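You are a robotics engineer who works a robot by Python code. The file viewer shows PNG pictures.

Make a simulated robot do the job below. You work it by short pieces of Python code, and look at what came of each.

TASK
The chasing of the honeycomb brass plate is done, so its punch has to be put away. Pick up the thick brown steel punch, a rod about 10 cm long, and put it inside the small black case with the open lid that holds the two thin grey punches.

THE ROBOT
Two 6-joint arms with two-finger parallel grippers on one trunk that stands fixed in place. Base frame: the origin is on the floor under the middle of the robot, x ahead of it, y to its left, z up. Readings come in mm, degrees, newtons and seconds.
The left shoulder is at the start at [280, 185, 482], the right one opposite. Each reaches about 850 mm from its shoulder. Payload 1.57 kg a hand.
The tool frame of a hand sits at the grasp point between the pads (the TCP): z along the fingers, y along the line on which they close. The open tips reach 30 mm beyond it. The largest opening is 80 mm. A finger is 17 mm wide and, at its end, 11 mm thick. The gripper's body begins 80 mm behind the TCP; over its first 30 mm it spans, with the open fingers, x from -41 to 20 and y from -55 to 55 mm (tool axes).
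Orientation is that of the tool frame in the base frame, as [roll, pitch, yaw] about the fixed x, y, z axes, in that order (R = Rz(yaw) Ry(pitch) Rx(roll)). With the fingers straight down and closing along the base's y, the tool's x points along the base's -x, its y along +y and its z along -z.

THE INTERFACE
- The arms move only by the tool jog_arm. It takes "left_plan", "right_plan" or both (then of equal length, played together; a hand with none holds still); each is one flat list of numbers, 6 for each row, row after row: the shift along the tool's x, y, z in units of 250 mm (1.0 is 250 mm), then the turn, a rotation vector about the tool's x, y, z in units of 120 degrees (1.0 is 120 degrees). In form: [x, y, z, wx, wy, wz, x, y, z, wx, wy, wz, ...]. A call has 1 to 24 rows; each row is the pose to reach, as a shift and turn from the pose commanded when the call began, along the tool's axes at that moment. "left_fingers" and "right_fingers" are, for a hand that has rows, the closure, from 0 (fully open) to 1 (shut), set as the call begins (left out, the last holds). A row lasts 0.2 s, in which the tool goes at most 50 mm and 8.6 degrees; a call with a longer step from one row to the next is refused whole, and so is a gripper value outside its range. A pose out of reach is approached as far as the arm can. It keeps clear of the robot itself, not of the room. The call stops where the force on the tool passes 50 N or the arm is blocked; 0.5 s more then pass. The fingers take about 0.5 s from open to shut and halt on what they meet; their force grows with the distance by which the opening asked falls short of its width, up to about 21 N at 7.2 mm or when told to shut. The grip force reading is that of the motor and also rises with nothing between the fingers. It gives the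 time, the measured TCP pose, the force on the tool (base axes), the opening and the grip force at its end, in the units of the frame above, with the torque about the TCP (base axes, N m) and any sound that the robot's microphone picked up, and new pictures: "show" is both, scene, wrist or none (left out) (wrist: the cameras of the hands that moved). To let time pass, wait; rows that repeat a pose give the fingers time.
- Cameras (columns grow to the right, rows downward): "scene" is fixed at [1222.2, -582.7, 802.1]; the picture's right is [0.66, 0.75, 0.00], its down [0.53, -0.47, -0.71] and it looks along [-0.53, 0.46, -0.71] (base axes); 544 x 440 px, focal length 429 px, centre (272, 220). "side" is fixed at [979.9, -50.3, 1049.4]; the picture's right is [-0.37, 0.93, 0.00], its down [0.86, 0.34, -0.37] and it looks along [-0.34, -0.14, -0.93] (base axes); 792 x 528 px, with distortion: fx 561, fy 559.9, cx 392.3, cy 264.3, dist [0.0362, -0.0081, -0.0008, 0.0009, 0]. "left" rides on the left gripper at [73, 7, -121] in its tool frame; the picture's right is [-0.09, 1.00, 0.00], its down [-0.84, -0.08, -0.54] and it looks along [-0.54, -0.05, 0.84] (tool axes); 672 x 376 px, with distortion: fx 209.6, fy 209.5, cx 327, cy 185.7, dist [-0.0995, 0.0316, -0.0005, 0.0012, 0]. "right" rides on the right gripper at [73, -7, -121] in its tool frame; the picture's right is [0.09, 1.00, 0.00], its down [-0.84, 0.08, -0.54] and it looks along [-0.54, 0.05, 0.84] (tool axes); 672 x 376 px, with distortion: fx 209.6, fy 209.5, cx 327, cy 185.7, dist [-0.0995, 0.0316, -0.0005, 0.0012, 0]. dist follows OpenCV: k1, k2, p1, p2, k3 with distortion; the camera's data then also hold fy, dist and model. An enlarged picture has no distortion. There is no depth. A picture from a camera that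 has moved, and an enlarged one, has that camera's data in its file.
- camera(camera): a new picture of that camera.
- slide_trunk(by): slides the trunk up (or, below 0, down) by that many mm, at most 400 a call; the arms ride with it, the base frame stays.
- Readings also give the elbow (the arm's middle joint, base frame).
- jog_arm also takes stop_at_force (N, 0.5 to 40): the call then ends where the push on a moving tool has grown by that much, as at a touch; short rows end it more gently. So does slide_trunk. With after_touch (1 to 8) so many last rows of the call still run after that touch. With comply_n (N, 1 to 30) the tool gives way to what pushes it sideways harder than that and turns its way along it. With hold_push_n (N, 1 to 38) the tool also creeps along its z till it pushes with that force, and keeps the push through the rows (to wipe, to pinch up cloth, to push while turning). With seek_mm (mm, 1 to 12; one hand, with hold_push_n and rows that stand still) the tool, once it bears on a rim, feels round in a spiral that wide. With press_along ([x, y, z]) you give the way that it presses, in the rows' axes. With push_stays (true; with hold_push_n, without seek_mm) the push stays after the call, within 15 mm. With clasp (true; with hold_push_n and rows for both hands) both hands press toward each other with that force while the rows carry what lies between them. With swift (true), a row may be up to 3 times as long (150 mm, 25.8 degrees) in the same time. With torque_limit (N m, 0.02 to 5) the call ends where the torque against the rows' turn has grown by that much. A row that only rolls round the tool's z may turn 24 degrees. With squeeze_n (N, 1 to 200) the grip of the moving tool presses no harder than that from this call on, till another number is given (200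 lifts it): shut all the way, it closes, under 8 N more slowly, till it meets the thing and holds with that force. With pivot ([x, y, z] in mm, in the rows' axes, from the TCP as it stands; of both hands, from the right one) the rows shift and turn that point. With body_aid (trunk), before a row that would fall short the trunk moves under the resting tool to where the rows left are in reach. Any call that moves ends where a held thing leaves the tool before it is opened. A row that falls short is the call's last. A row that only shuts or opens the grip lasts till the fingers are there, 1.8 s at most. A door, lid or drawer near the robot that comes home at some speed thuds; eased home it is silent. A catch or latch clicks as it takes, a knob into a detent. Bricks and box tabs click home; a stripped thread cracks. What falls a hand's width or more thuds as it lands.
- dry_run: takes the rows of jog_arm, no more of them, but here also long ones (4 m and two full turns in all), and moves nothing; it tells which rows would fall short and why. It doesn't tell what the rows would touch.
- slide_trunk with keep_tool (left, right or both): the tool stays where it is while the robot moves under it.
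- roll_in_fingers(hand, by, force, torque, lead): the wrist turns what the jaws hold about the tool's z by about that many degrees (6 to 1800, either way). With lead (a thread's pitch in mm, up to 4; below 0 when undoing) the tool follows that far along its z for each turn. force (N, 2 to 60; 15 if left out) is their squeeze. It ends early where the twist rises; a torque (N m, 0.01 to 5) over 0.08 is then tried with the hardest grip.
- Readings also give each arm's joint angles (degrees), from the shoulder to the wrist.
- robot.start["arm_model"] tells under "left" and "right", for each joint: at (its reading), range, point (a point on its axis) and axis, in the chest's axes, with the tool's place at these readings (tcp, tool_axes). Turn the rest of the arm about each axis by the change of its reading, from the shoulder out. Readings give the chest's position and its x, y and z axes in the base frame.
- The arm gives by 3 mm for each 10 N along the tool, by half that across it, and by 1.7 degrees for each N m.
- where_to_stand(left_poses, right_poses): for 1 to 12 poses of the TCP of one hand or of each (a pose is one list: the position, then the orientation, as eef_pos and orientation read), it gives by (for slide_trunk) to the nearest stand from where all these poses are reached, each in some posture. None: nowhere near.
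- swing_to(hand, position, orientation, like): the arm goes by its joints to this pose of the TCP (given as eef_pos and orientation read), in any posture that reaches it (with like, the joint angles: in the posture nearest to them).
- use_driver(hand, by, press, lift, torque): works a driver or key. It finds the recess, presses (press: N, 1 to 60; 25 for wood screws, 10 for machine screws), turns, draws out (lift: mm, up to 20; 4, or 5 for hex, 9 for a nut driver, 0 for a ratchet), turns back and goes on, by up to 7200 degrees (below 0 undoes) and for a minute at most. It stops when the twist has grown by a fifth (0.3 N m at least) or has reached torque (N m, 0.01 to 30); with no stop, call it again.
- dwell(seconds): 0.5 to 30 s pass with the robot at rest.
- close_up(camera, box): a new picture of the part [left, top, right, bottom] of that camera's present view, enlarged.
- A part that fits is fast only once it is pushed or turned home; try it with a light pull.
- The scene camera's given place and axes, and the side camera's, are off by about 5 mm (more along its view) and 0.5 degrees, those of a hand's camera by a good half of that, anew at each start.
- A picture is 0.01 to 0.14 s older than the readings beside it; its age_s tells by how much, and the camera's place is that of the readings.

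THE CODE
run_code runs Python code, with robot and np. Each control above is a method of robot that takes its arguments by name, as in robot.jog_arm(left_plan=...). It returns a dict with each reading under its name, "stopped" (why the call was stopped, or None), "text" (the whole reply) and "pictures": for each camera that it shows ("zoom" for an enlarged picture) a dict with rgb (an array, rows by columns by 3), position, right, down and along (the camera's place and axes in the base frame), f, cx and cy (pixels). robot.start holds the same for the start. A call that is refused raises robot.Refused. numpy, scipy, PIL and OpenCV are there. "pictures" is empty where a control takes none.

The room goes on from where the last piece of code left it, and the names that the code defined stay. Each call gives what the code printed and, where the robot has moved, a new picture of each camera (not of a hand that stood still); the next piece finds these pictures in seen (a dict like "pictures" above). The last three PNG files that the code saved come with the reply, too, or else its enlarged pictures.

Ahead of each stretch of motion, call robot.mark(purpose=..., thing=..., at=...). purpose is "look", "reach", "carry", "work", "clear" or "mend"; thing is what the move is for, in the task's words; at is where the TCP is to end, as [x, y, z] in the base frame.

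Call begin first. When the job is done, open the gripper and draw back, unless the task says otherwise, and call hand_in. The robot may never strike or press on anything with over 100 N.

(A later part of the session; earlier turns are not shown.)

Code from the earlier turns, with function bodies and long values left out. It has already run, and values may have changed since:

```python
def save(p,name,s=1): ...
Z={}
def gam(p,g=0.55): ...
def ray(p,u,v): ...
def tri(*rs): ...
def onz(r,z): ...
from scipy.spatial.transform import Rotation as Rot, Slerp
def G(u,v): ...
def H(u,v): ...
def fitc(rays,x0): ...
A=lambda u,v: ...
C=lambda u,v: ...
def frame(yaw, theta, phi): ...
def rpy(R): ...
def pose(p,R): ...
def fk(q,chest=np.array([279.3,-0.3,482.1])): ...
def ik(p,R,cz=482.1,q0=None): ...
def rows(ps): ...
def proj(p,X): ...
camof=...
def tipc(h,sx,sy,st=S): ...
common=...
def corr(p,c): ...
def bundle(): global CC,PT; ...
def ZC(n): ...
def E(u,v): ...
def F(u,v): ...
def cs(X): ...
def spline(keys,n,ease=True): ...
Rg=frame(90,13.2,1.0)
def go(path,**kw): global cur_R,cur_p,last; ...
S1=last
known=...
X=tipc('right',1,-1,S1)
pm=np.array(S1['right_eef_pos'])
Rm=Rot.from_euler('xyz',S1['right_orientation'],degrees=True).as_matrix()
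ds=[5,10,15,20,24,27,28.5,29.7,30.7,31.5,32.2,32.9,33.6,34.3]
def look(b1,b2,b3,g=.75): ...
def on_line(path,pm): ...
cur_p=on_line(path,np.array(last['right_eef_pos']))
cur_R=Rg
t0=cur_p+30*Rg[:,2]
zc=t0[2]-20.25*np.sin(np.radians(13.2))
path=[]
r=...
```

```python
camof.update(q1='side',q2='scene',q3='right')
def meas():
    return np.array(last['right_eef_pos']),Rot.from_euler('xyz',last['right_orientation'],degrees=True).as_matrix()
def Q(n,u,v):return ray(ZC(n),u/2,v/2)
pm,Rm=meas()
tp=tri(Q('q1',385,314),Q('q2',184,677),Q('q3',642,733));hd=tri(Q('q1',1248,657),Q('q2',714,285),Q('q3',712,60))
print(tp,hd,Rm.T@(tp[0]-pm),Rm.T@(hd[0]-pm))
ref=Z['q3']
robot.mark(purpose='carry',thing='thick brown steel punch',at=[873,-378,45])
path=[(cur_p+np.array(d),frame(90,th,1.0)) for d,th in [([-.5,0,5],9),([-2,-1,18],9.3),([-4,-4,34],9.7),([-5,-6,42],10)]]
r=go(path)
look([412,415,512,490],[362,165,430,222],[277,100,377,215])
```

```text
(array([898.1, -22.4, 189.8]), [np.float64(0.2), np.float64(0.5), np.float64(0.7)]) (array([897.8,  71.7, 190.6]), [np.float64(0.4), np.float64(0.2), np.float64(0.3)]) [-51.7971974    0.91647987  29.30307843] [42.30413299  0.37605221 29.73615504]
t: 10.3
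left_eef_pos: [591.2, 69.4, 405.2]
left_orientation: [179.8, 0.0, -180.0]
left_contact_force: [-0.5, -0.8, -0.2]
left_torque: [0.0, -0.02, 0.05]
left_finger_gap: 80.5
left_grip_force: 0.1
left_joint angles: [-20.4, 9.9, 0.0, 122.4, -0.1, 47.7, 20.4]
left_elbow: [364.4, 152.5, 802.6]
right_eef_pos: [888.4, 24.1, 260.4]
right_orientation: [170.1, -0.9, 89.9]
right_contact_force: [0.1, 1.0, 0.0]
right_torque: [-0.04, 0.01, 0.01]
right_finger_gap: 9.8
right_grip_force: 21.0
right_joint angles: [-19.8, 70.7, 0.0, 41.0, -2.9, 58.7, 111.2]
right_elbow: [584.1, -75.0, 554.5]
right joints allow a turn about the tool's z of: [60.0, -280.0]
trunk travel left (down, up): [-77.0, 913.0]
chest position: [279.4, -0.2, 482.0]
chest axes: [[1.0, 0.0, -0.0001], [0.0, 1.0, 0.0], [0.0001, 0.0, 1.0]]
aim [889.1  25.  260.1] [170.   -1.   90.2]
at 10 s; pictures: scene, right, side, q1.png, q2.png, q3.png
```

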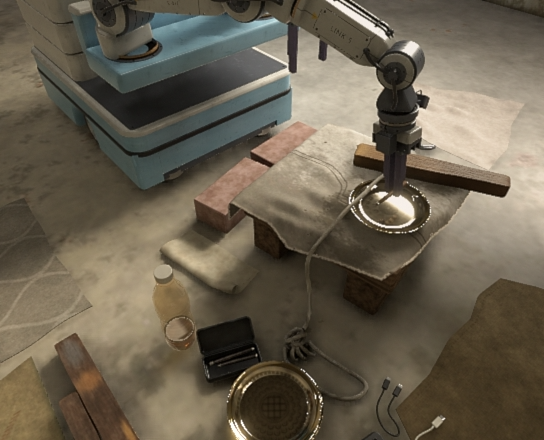

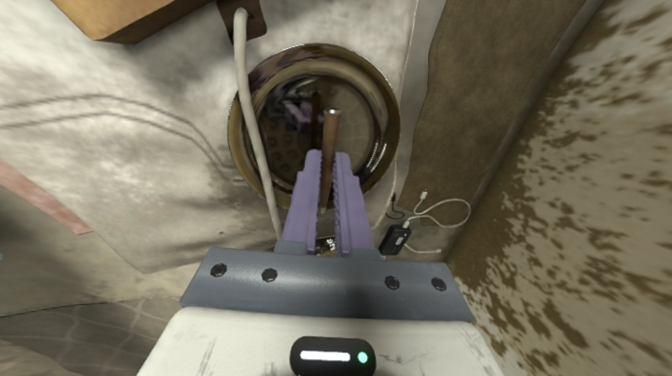

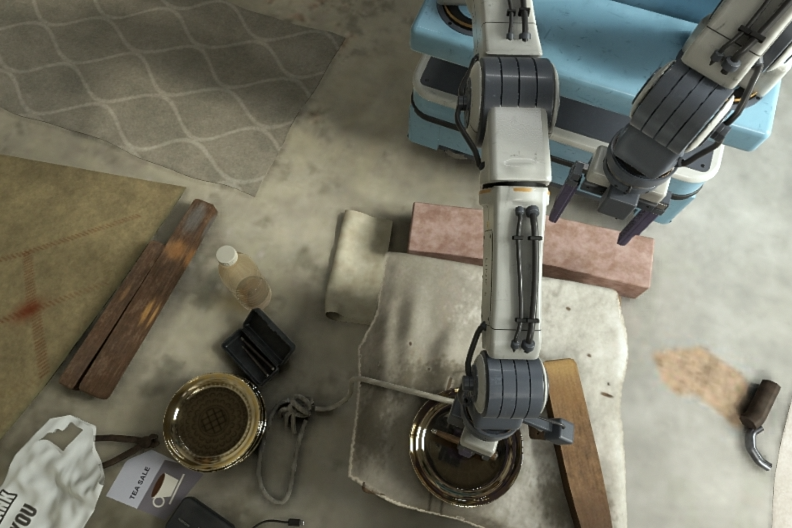

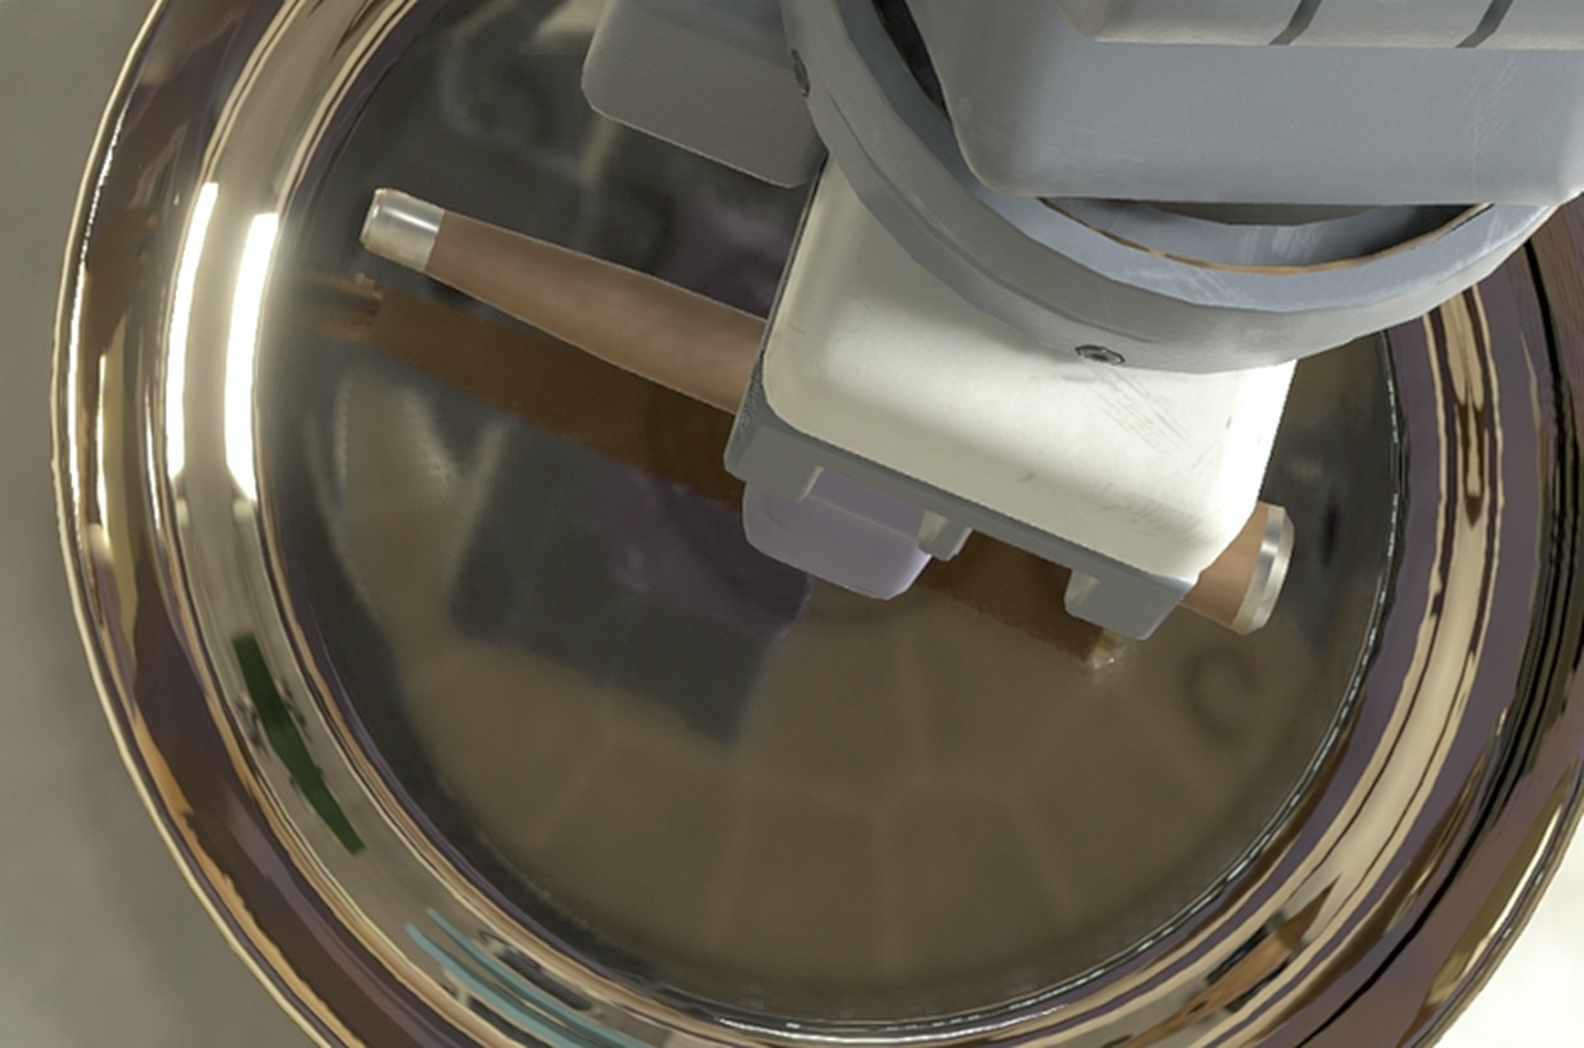

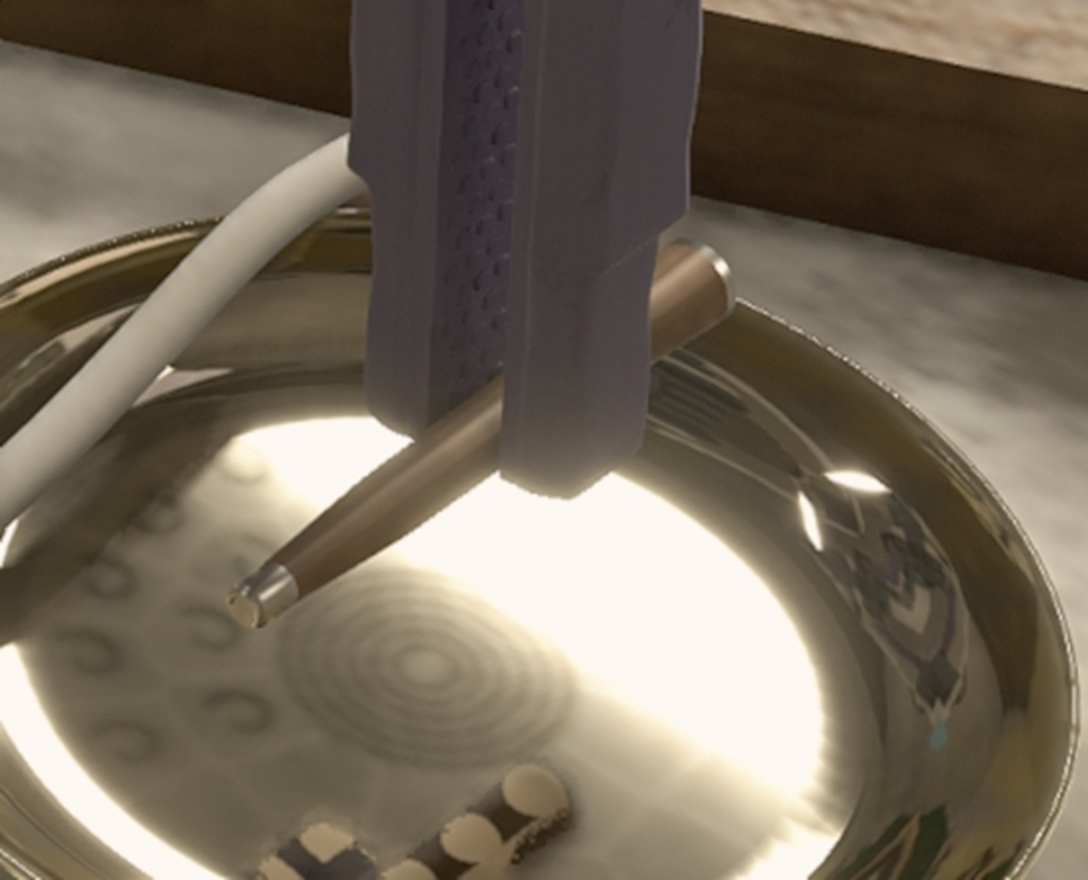

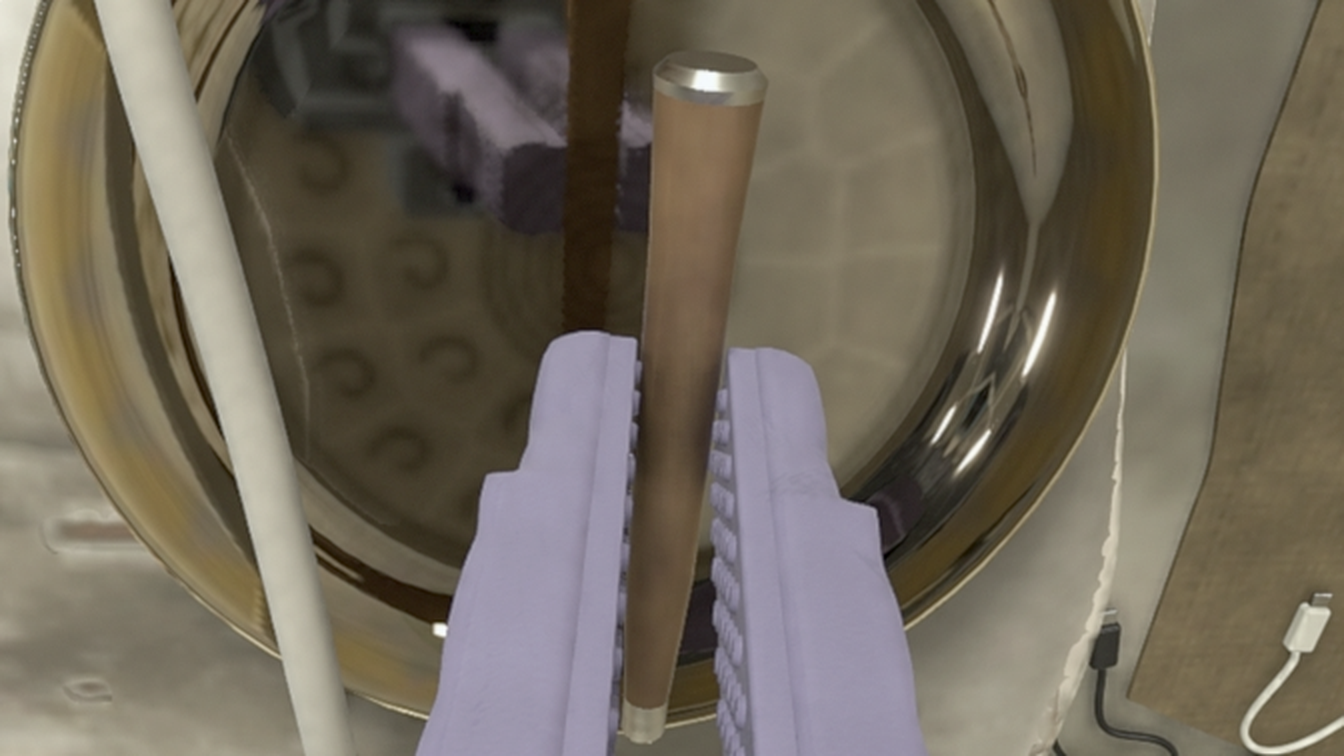

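```python
print(tri(E(297,757),F(362,517)),tri(E(255,535),F(567,330)),tri(E(825,377),F(990,775)))
zr=20
a=onz(F(383,545),zr);b=onz(F(755,950),zr);u=(b-a)/np.linalg.norm(b-a);nn=np.array([-u[1],u[0],0]);print(a,b)
for n,X in [('left in',onz(F(450,415),zr)),('right in',onz(F(880,880),zr)),('back in',onz(F(790,565),zr)),('e front',onz(E(500,700),zr)),('e left',onz(E(278,650),zr)),('e right',onz(E(848,480),zr))]:print(n,cs(X))
print('table edge',[onz(ray(ZC('h'),x/2,y/2),180) for x,y in[(1370,110),(1260,500),(1220,990)]])
def cw(uu,n_,z):X=a+uu*u+n_*nn;return np.array([X[0],X[1],z])
rodT=np.array([-4.5,.5,29.3])
Rp=frame(67,13,0.0)
pp=cw(45.5,18.5,15)-Rp@rodT;hov=cw(45.5,22,46)-Rp@rodT
mid=Slerp([0,1],Rot.from_matrix([cur_R,Rp]));M=lambda s:mid(s).as_matrix()
path=spline([(cur_p,cur_R),([880,-100,285],M(.3)),([868,-265,262],M(.7)),([862,-362,165],M(.97)),(hov,Rp)],19)
q=last['right_joint angles']
for p,R in path:
    q,e=ik(p,R,q0=q);pts=fk(q)[2]
    arm=np.r_[np.linspace(pts[3],pts[5],20),np.linspace(pts[5],p,20)];bot=np.linspace([759,-426,0],[759,-426,225],20)
    print(p.round(),q,e,np.linalg.norm(arm[:,None]-bot[None],axis=2).min().round())
print(pp,ik(pp,Rp),robot.dry_run(right_plan=rows(path+[(pp,Rp)]))['text'])
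```

```text
(array([ 870.7, -439.5,   19.7]), [np.float64(0.8), np.float64(0.8)]) (array([ 830.9, -421.9,   20.5]), [np.float64(0.0), np.float64(0.0)]) (array([ 872.9, -323.9,   19. ]), [np.float64(1.2), np.float64(1.2)])
[ 874.3 -433.5   20. ] [ 911.2 -347.    20. ]
left in [-9.1 21.6 20. ]
right in [99.8 21.4 20. ]
back in [50.2 44.7 20. ]
e front [28.6  0.5 20. ]
e left [-6.8 21.8 20. ]
e right [99.1 21.7 20. ]
table edge [array([ 645.9, -195.8,  180. ]), array([ 818. , -174.3,  180. ]), array([ 991.6, -117.4,  180. ])]
[888.  12. 263.] [-18.8  69.   -0.   44.1  -2.9  57.1 110.8] 0.0 458.0
[886. -13. 269.] [-16.7  65.7  -0.   50.1  -3.1  54.3 110.3] 0.0 434.0
[884. -42. 276.] [-14.2  62.5   0.   55.6  -3.2  51.8 109.6] 0.0 407.0
[882. -72. 281.] [-11.5  59.9  -0.   59.9  -3.2  49.8 108.7] 0.0 379.0
[ 880. -102.  285.] [ -8.8  57.9  -0.   63.3  -3.2  48.2 107.6] 0.0 351.0
[ 878. -132.  287.] [ -5.9  56.4   0.   66.   -3.2  46.7 106.5] 0.0 323.0
[ 876. -163.  287.] [ -3.   55.5  -0.   68.1  -3.1  45.4 105.2] 0.0 294.0
[ 873. -193.  284.] [ -0.   55.2  -0.   69.5  -3.   44.  103.9] 0.0 266.0
[ 871. -223.  278.] [  2.9  55.4   0.   70.4  -2.8  42.7 102.6] 0.0 238.0
[ 869. -252.  268.] [  5.8  56.3   0.   70.6  -2.7  41.2 101.4] 0.0 210.0
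[ 867. -280.  254.] [  8.5  57.9   0.   70.4  -2.5  39.7 100. ] 0.0 184.0
[ 865. -306.  237.] [11.1 60.2  0.  69.4 -2.3 38.1 98.7] 0.0 161.0
[ 863. -329.  216.] [13.3 63.1  0.  67.8 -2.1 36.6 97.8] 0.0 141.0
[ 862. -348.  192.] [15.1 66.6 -0.  65.5 -2.1 35.3 97.4] 0.0 125.0
[ 862. -362.  165.] [16.4 70.6 -0.  62.5 -2.3 34.1 97.7] 0.0 113.0
[ 863. -370.  137.] [17.1 75.3 -0.  58.4 -2.2 33.5 97.1] 0.0 106.0
[ 865. -374.  107.] [17.4 80.4  0.  53.4 -2.2 33.3 97. ] 0.0 102.0
[ 866. -376.   85.] [17.5 84.4  0.  48.9 -2.2 33.7 97.1] 0.0 100.0
[ 867. -376.   74.] [17.5 86.6 -0.  46.3 -2.2 34.1 97.1] 0.0 99.0
[ 870.37958766 -377.4819582    43.43656737] (array([17.6, 94.2, -0. , 35.9, -2. , 37. , 96.9]), np.float64(0.0)) every row is in reach
at 10 s; pictures: scene, side
```

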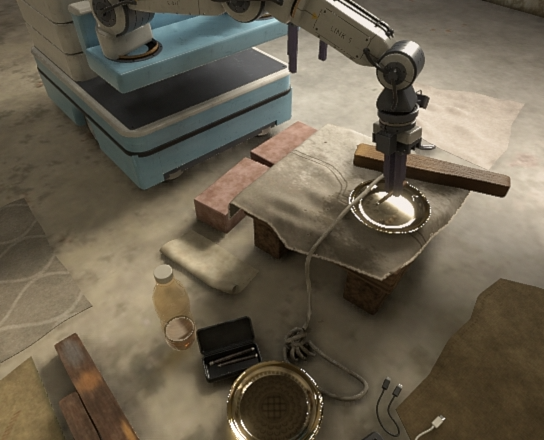

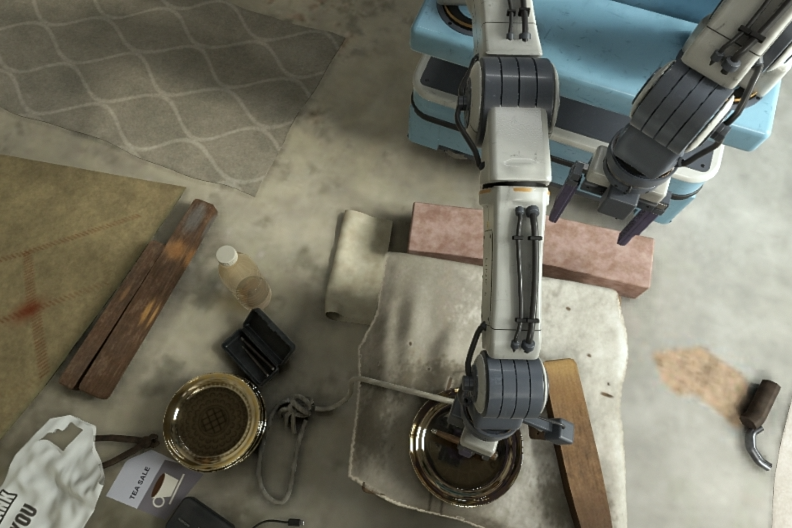

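```python
robot.mark(purpose='carry',thing='thick brown steel punch',at=[float(x) for x in pp.round()])
r=go(path)
look([190,235,330,395],[180,300,280,392],[257,80,397,235],.55)
```

```text
t: 14.7
left_eef_pos: [591.2, 69.3, 405.3]
left_orientation: [179.8, 0.0, -180.0]
left_contact_force: [-0.3, 0.1, 0.0]
left_torque: [0.01, 0.01, 0.0]
left_finger_gap: 80.5
left_grip_force: 0.0
left_joint angles: [-20.4, 9.9, 0.0, 122.4, -0.1, 47.7, 20.4]
left_elbow: [364.4, 152.5, 802.6]
right_eef_pos: [866.5, -376.1, 75.1]
right_orientation: [166.7, 0.4, 67.1]
right_contact_force: [-0.1, -0.8, 0.0]
right_torque: [0.02, 0.01, 0.0]
right_finger_gap: 9.8
right_grip_force: 20.6
right_joint angles: [17.5, 85.7, 0.0, 48.2, -2.8, 33.0, 97.5]
right_elbow: [596.9, -285.4, 471.5]
right joints allow a turn about the tool's z of: [70.0, -270.0]
trunk travel left (down, up): [-77.0, 913.0]
chest position: [279.3, -0.2, 482.0]
chest axes: [[1.0, 0.0, -0.0001], [0.0, 1.0, 0.0001], [0.0001, -0.0001, 1.0]]
aim [ 867.2 -376.1   74.4] [167.   0.  67.]
at 15 s; pictures: scene, right, side, q1.png, q2.png, q3.png
```

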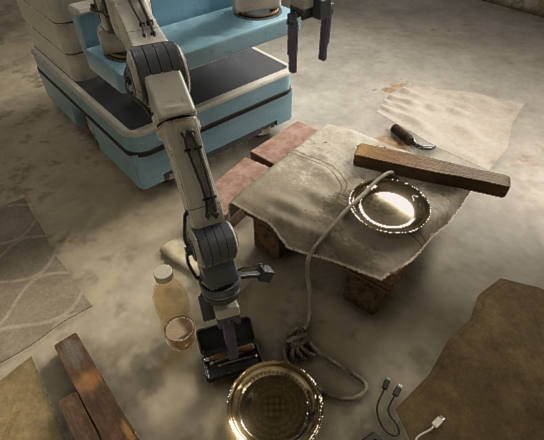

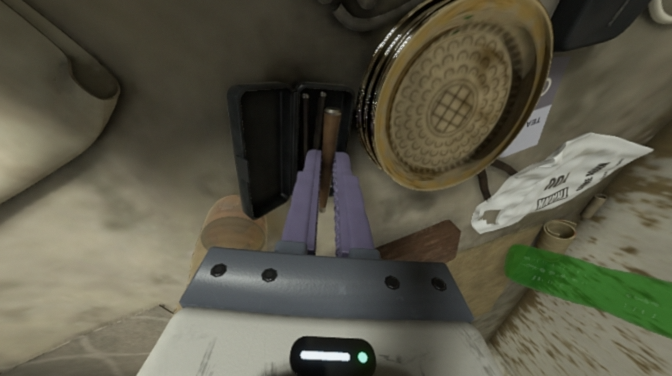

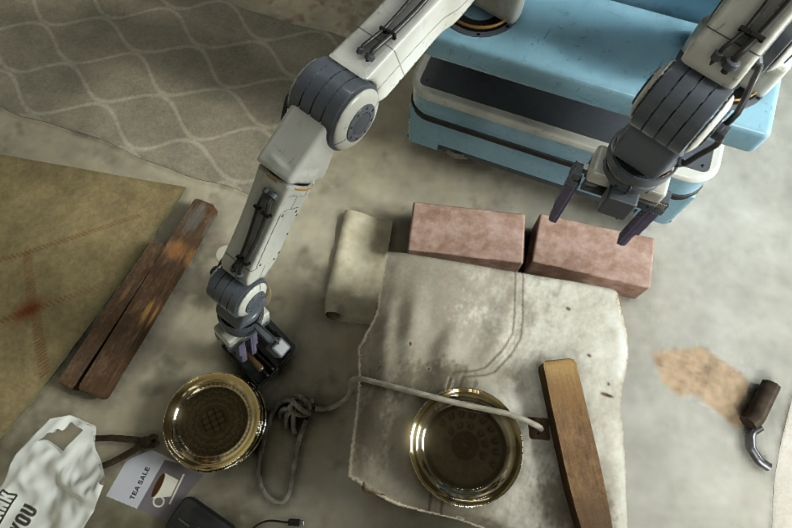

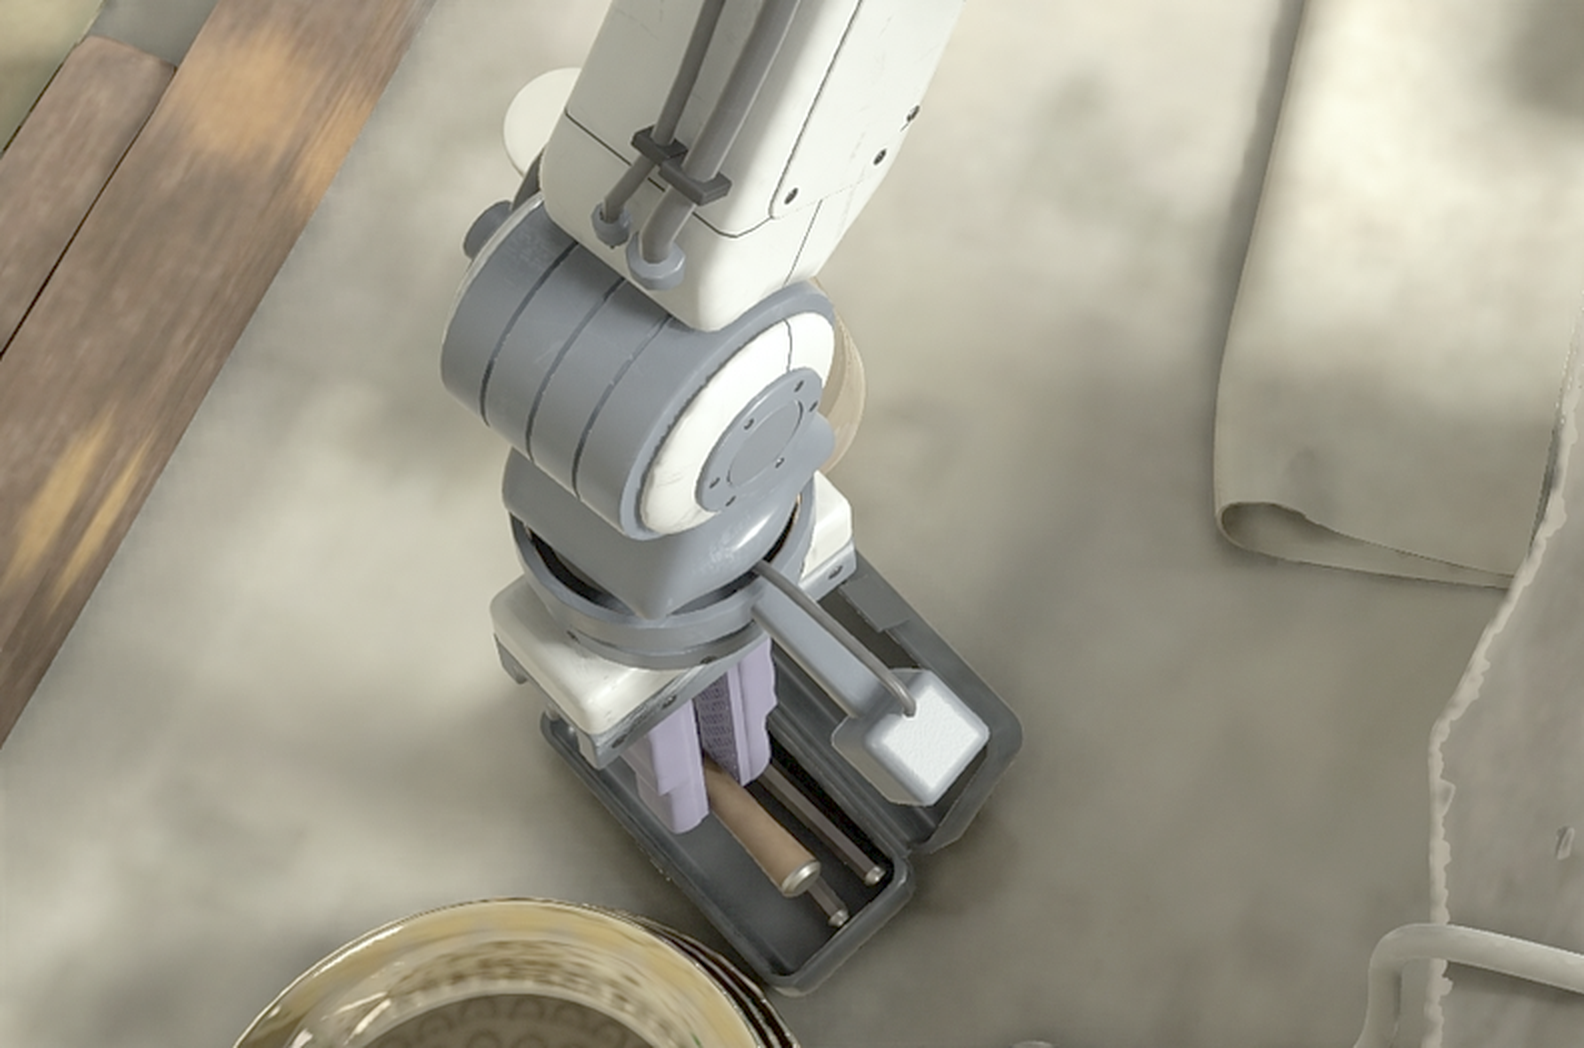

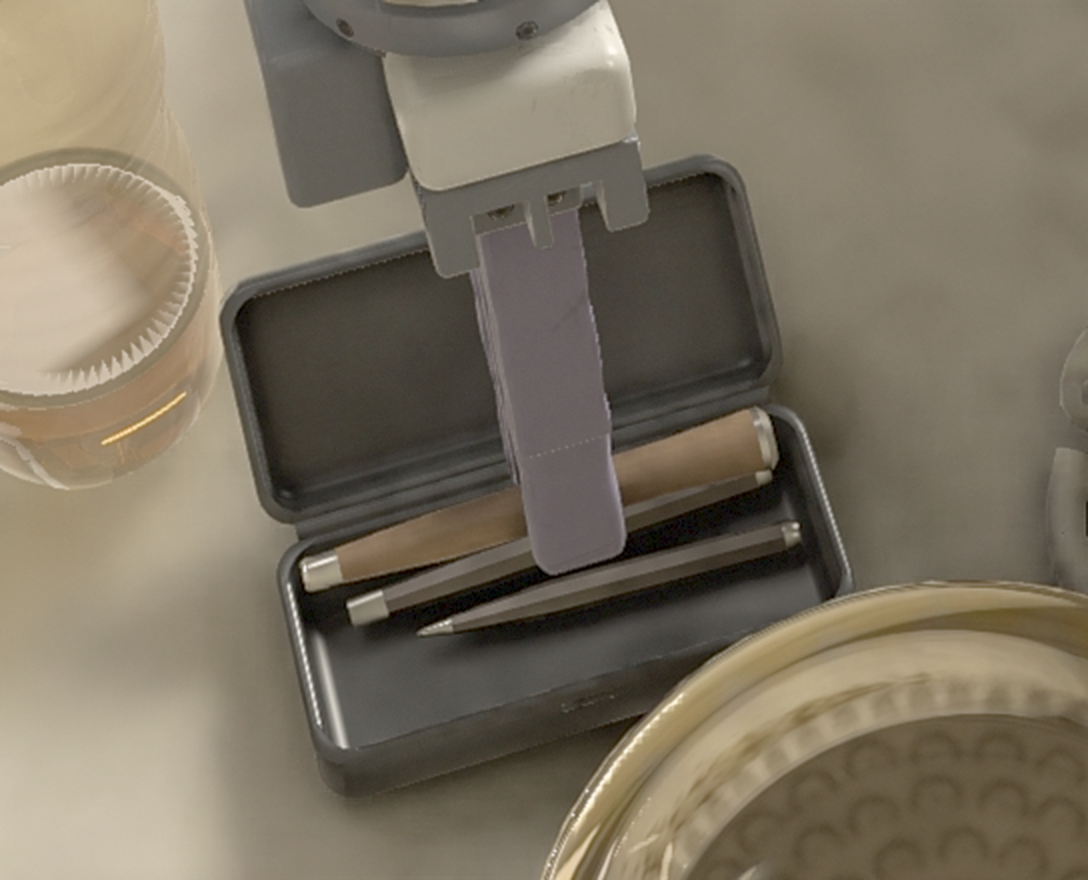

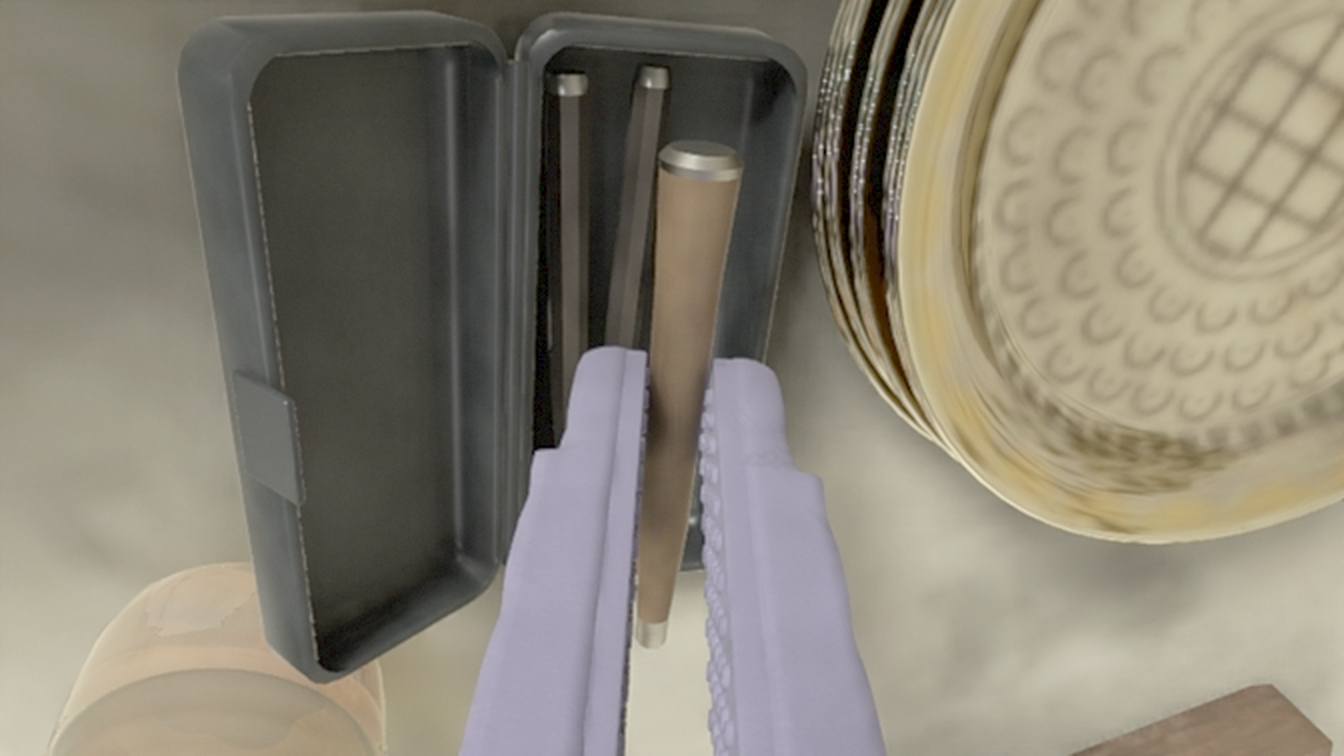

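```python
pm,Rm=meas()
hd=tri(Q('q1',802,879),Q('q2',772,437),Q('q3',701,149));tp=tri(Q('q2',300,576),Q('q3',651,640))
print(hd,tp,cs(hd[0]),cs(tp[0]))
print('kin',cs(pm+Rm@[42.3,.4,29.7]),cs(pm+Rm@[-51.8,.9,29.3]))
print('p1head',cs(tri(F(943,790),E(795,442),Q('q3',569,74))[0]),'p2head',cs(tri(F(880,865),E(829,513),Q('q3',654,67))[0]))
print('hand cam: right in',cs(onz(Q('q3',660,50),20)),'front in',cs(onz(Q('q3',778,200),20)),cs(onz(Q('q3',762,340),20)),'left out',cs(onz(Q('q3',692,571),20)))
print('latch',tri(E(421,165),F(875,283),Q('q3',301,503)),tri(E(514,141),F(946,359),Q('q3',293,402)))
```

```text
(array([ 887.5, -341.3,   49.1]), [np.float64(0.5), np.float64(1.6), np.float64(1.2)]) (array([ 850.4, -428.4,   48.4]), [np.float64(0.2), np.float64(0.2)]) [90.  24.  49.1] [-4.7 24.  48.4]
kin [91.9 22.6 46. ] [-2.2 21.9 47.2]
p1head [92.5 38.1  8.9] p2head [94.4 23.   8.1]
hand cam: right in [97.7 25.4 20. ] front in [73.9  1.  20. ] [46.5 -0.1 20. ] left out [-10.    8.1  20. ]
latch (array([ 811.5, -365.5,   60.4]), [np.float64(0.6), np.float64(0.4), np.float64(0.3)]) (array([ 818.8, -349.7,   60.7]), [np.float64(0.6), np.float64(0.7), np.float64(0.5)])
at 15 s; pictures: none, as the robot has not moved
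```

```python
ds=[4.5,9,13.5,18,22.5,26,28.5,30.2,31.5,32.5,33.5,34.5,35.5]
path=[(cur_p+(1.6*u)*min(1,d/13)-4.2*nn*min(1,d/26)+[0,0,-d],Rp) for d in ds]
r=go(path,stop_at_force=2)
if r['stopped']:
    cur_p=on_line(path,np.array(last['right_eef_pos']));cur_R=Rp
look([210,300,310,392],[185,308,275,390],[257,80,397,235],.55)
```

```text
t: 17.8
left_eef_pos: [591.1, 69.4, 405.2]
left_orientation: [179.8, 0.0, -180.0]
left_contact_force: [-0.5, -0.1, 1.1]
left_torque: [-0.01, 0.0, 0.0]
left_finger_gap: 80.5
left_grip_force: 0.0
left_joint angles: [-20.4, 9.9, 0.0, 122.4, -0.1, 47.7, 20.4]
left_elbow: [364.9, 155.1, 800.3]
right_eef_pos: [871.6, -377.5, 41.1]
right_orientation: [166.7, 0.3, 67.1]
right_contact_force: [-0.6, 0.1, -0.9]
right_torque: [0.01, 0.02, -0.03]
right_finger_gap: 9.8
right_grip_force: 20.4
right_joint angles: [17.5, 94.1, 0.0, 36.2, -2.6, 36.5, 97.2]
right_elbow: [589.0, -283.1, 421.6]
right joints allow a turn about the tool's z of: [70.0, -270.0]
trunk travel left (down, up): [-77.0, 913.0]
chest position: [279.4, -0.2, 482.0]
chest axes: [[1.0, 0.0, -0.0001], [0.0, 1.0, 0.0], [0.0001, 0.0, 1.0]]
stopped in row 13 (right hand): the force on the tool changed by as much as was asked; the commanded pose now lies on the row's line, as far along as the tool got
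aim [ 871.7 -376.3   38.9] [167.   0.  67.]
at 18 s; pictures: scene, right, side, q1.png, q2.png, q3.png
```

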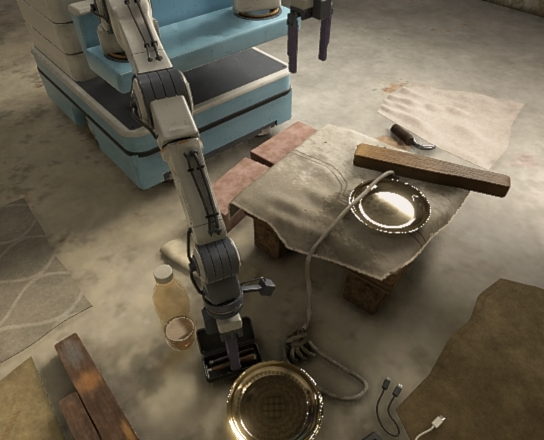

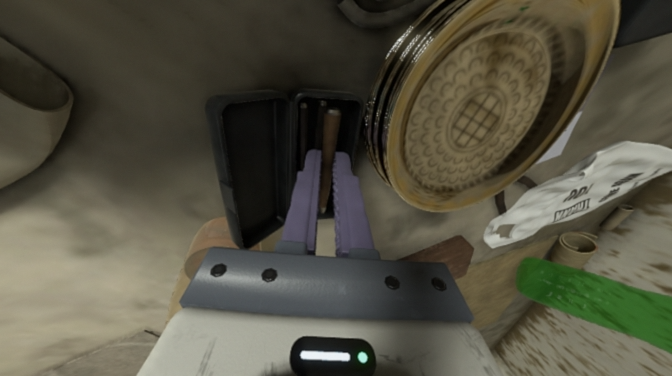

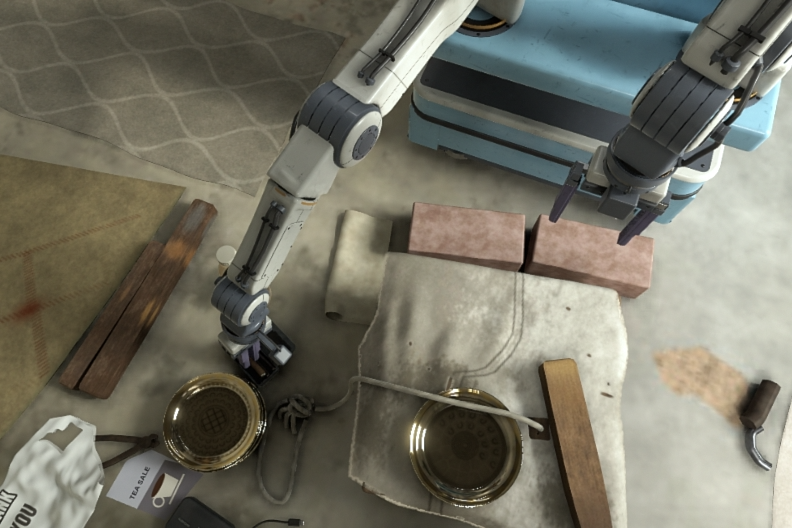

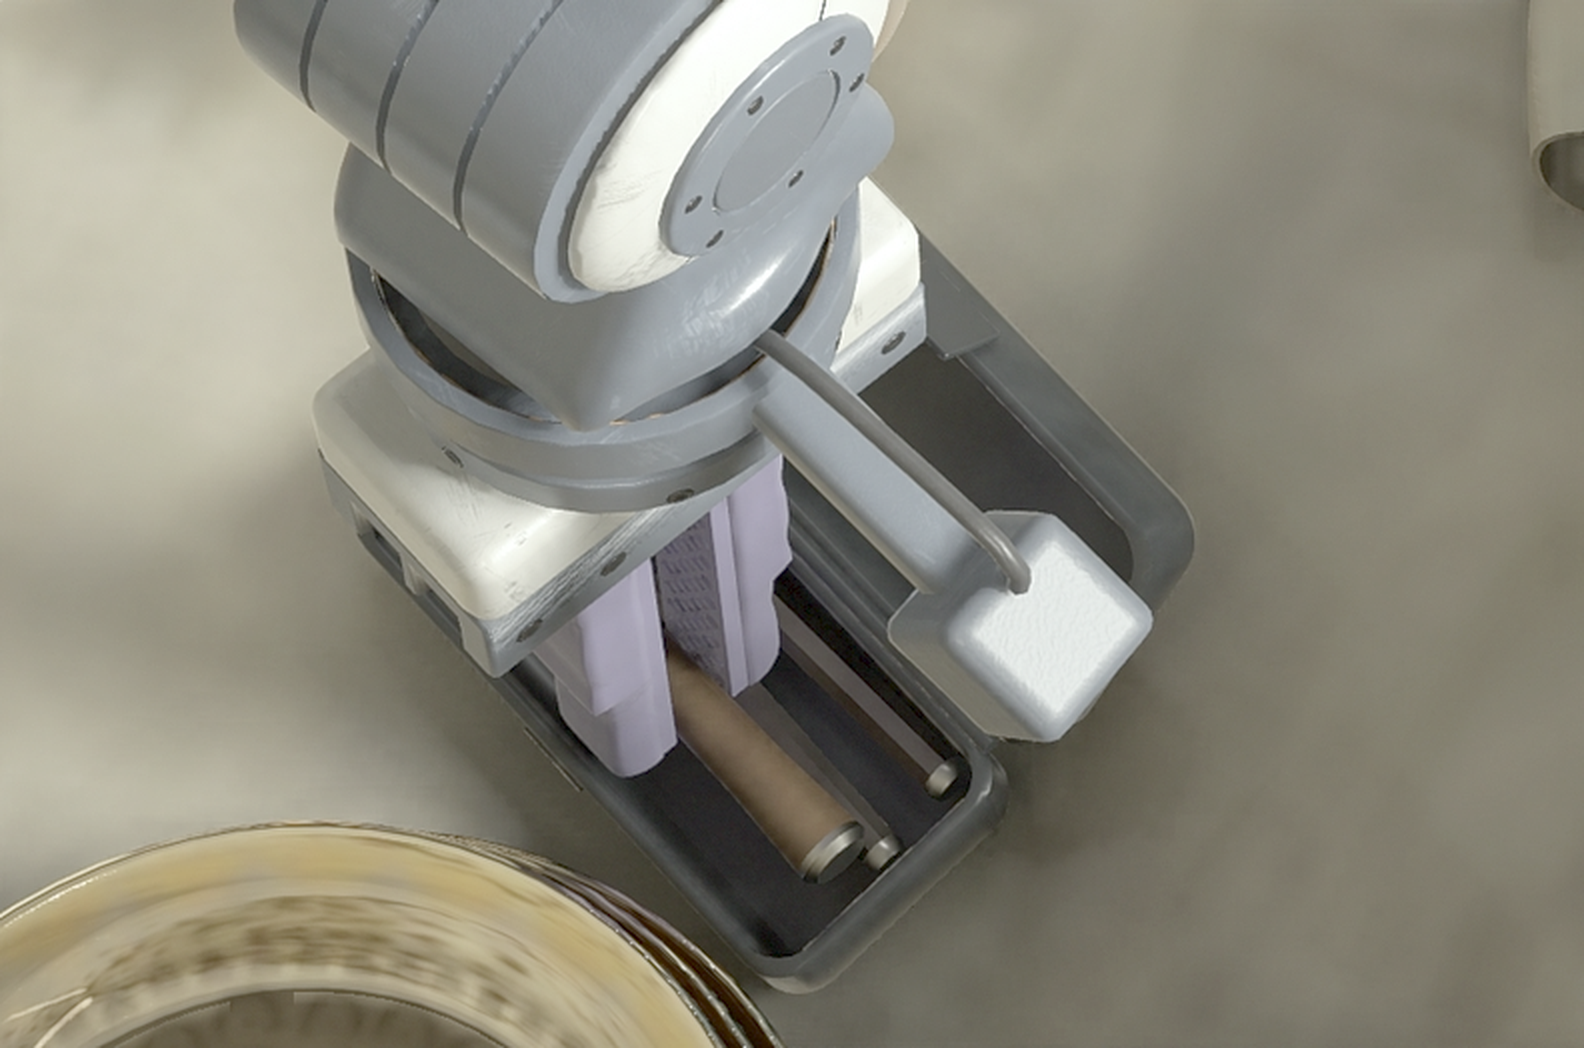

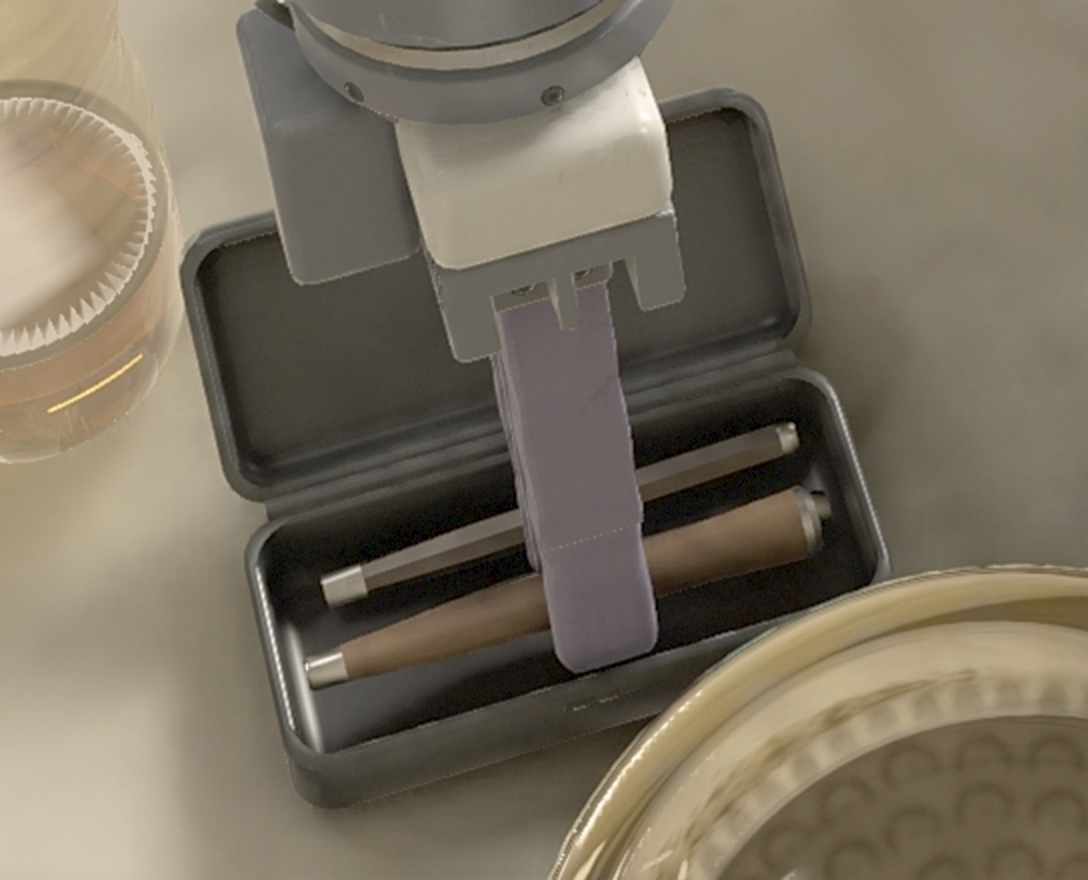

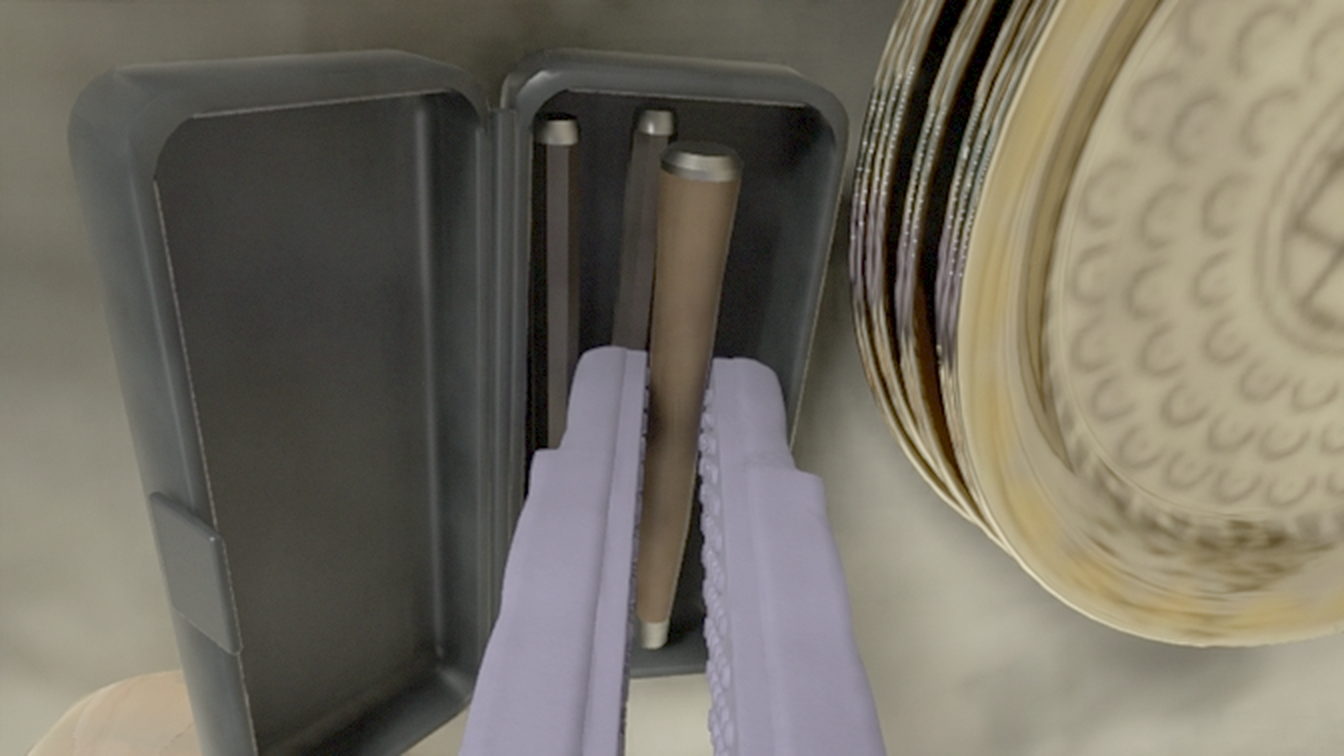

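```python
endp=np.array([850,-335,245.])
robot.mark(purpose='clear',thing='thick brown steel punch',at=[float(x) for x in endp])
p0=cur_p.copy()
path=[(p0,Rp),(p0,Rp),(p0+1.0*nn+[0,0,5],Rp),(p0+3*nn+[0,0,22],Rp),(p0+5*nn+[0,0,50],Rp),(p0+6*nn+[0,2,72],Rp)]
r=go(path,right_fingers=0.825)
if not r['stopped']:
    r=go(spline([(cur_p,Rp),([859,-360,180],Rp),(endp,Rp)],6),right_fingers=0.0)
look([190,235,330,395],[185,308,275,390],[257,70,397,225],.55)
```

```text
t: 19.6
left_eef_pos: [591.1, 69.4, 405.2]
left_orientation: [179.8, 0.0, -180.0]
left_contact_force: [0.3, -0.5, 0.4]
left_torque: [-0.02, 0.03, -0.02]
left_finger_gap: 80.5
left_grip_force: 0.1
left_joint angles: [-20.4, 9.9, 0.0, 122.4, -0.1, 47.7, 20.4]
left_elbow: [364.9, 155.1, 800.3]
right_eef_pos: [865.3, -371.0, 114.7]
right_orientation: [167.1, 0.0, 67.1]
right_contact_force: [-0.7, 0.6, 0.5]
right_torque: [-0.02, -0.02, -0.02]
right_finger_gap: 13.8
right_grip_force: 0.1
right_joint angles: [17.2, 78.9, 0.0, 55.0, -2.6, 33.3, 97.7]
right_elbow: [589.7, -281.3, 511.6]
right joints allow a turn about the tool's z of: [70.0, -270.0]
trunk travel left (down, up): [-77.0, 913.0]
chest position: [279.3, -0.2, 482.0]
chest axes: [[1.0, 0.0, -0.0001], [0.0, 1.0, 0.0], [0.0001, 0.0, 1.0]]
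aim [ 866.1 -371.9  113.1] [167.   0.  67.]
t: 21.4
left_eef_pos: [591.2, 69.3, 405.2]
left_orientation: [179.8, 0.0, -180.0]
left_contact_force: [0.1, -1.1, 0.1]
left_torque: [0.0, 0.0, 0.01]
left_finger_gap: 80.5
left_grip_force: 0.0
left_joint angles: [-20.4, 9.9, 0.0, 122.4, -0.1, 47.7, 20.4]
left_elbow: [366.5, 154.0, 799.2]
right_eef_pos: [848.5, -335.1, 246.3]
right_orientation: [167.0, 0.0, 67.1]
right_contact_force: [0.5, 0.2, 0.3]
right_torque: [-0.02, -0.01, -0.01]
right_finger_gap: 80.1
right_grip_force: 0.0
right_joint angles: [14.0, 57.1, 0.0, 73.8, -3.6, 36.2, 101.5]
right_elbow: [567.2, -257.7, 629.2]
right joints allow a turn about the tool's z of: [70.0, -270.0]
trunk travel left (down, up): [-77.0, 913.0]
chest position: [279.3, -0.2, 482.0]
chest axes: [[1.0, 0.0, -0.0001], [0.0, 1.0, 0.0], [0.0001, 0.0, 1.0]]
aim [ 850. -335.  245.] [167.   0.  67.]
at 21 s; pictures: scene, right, side, q1.png, q2.png, q3.png
```

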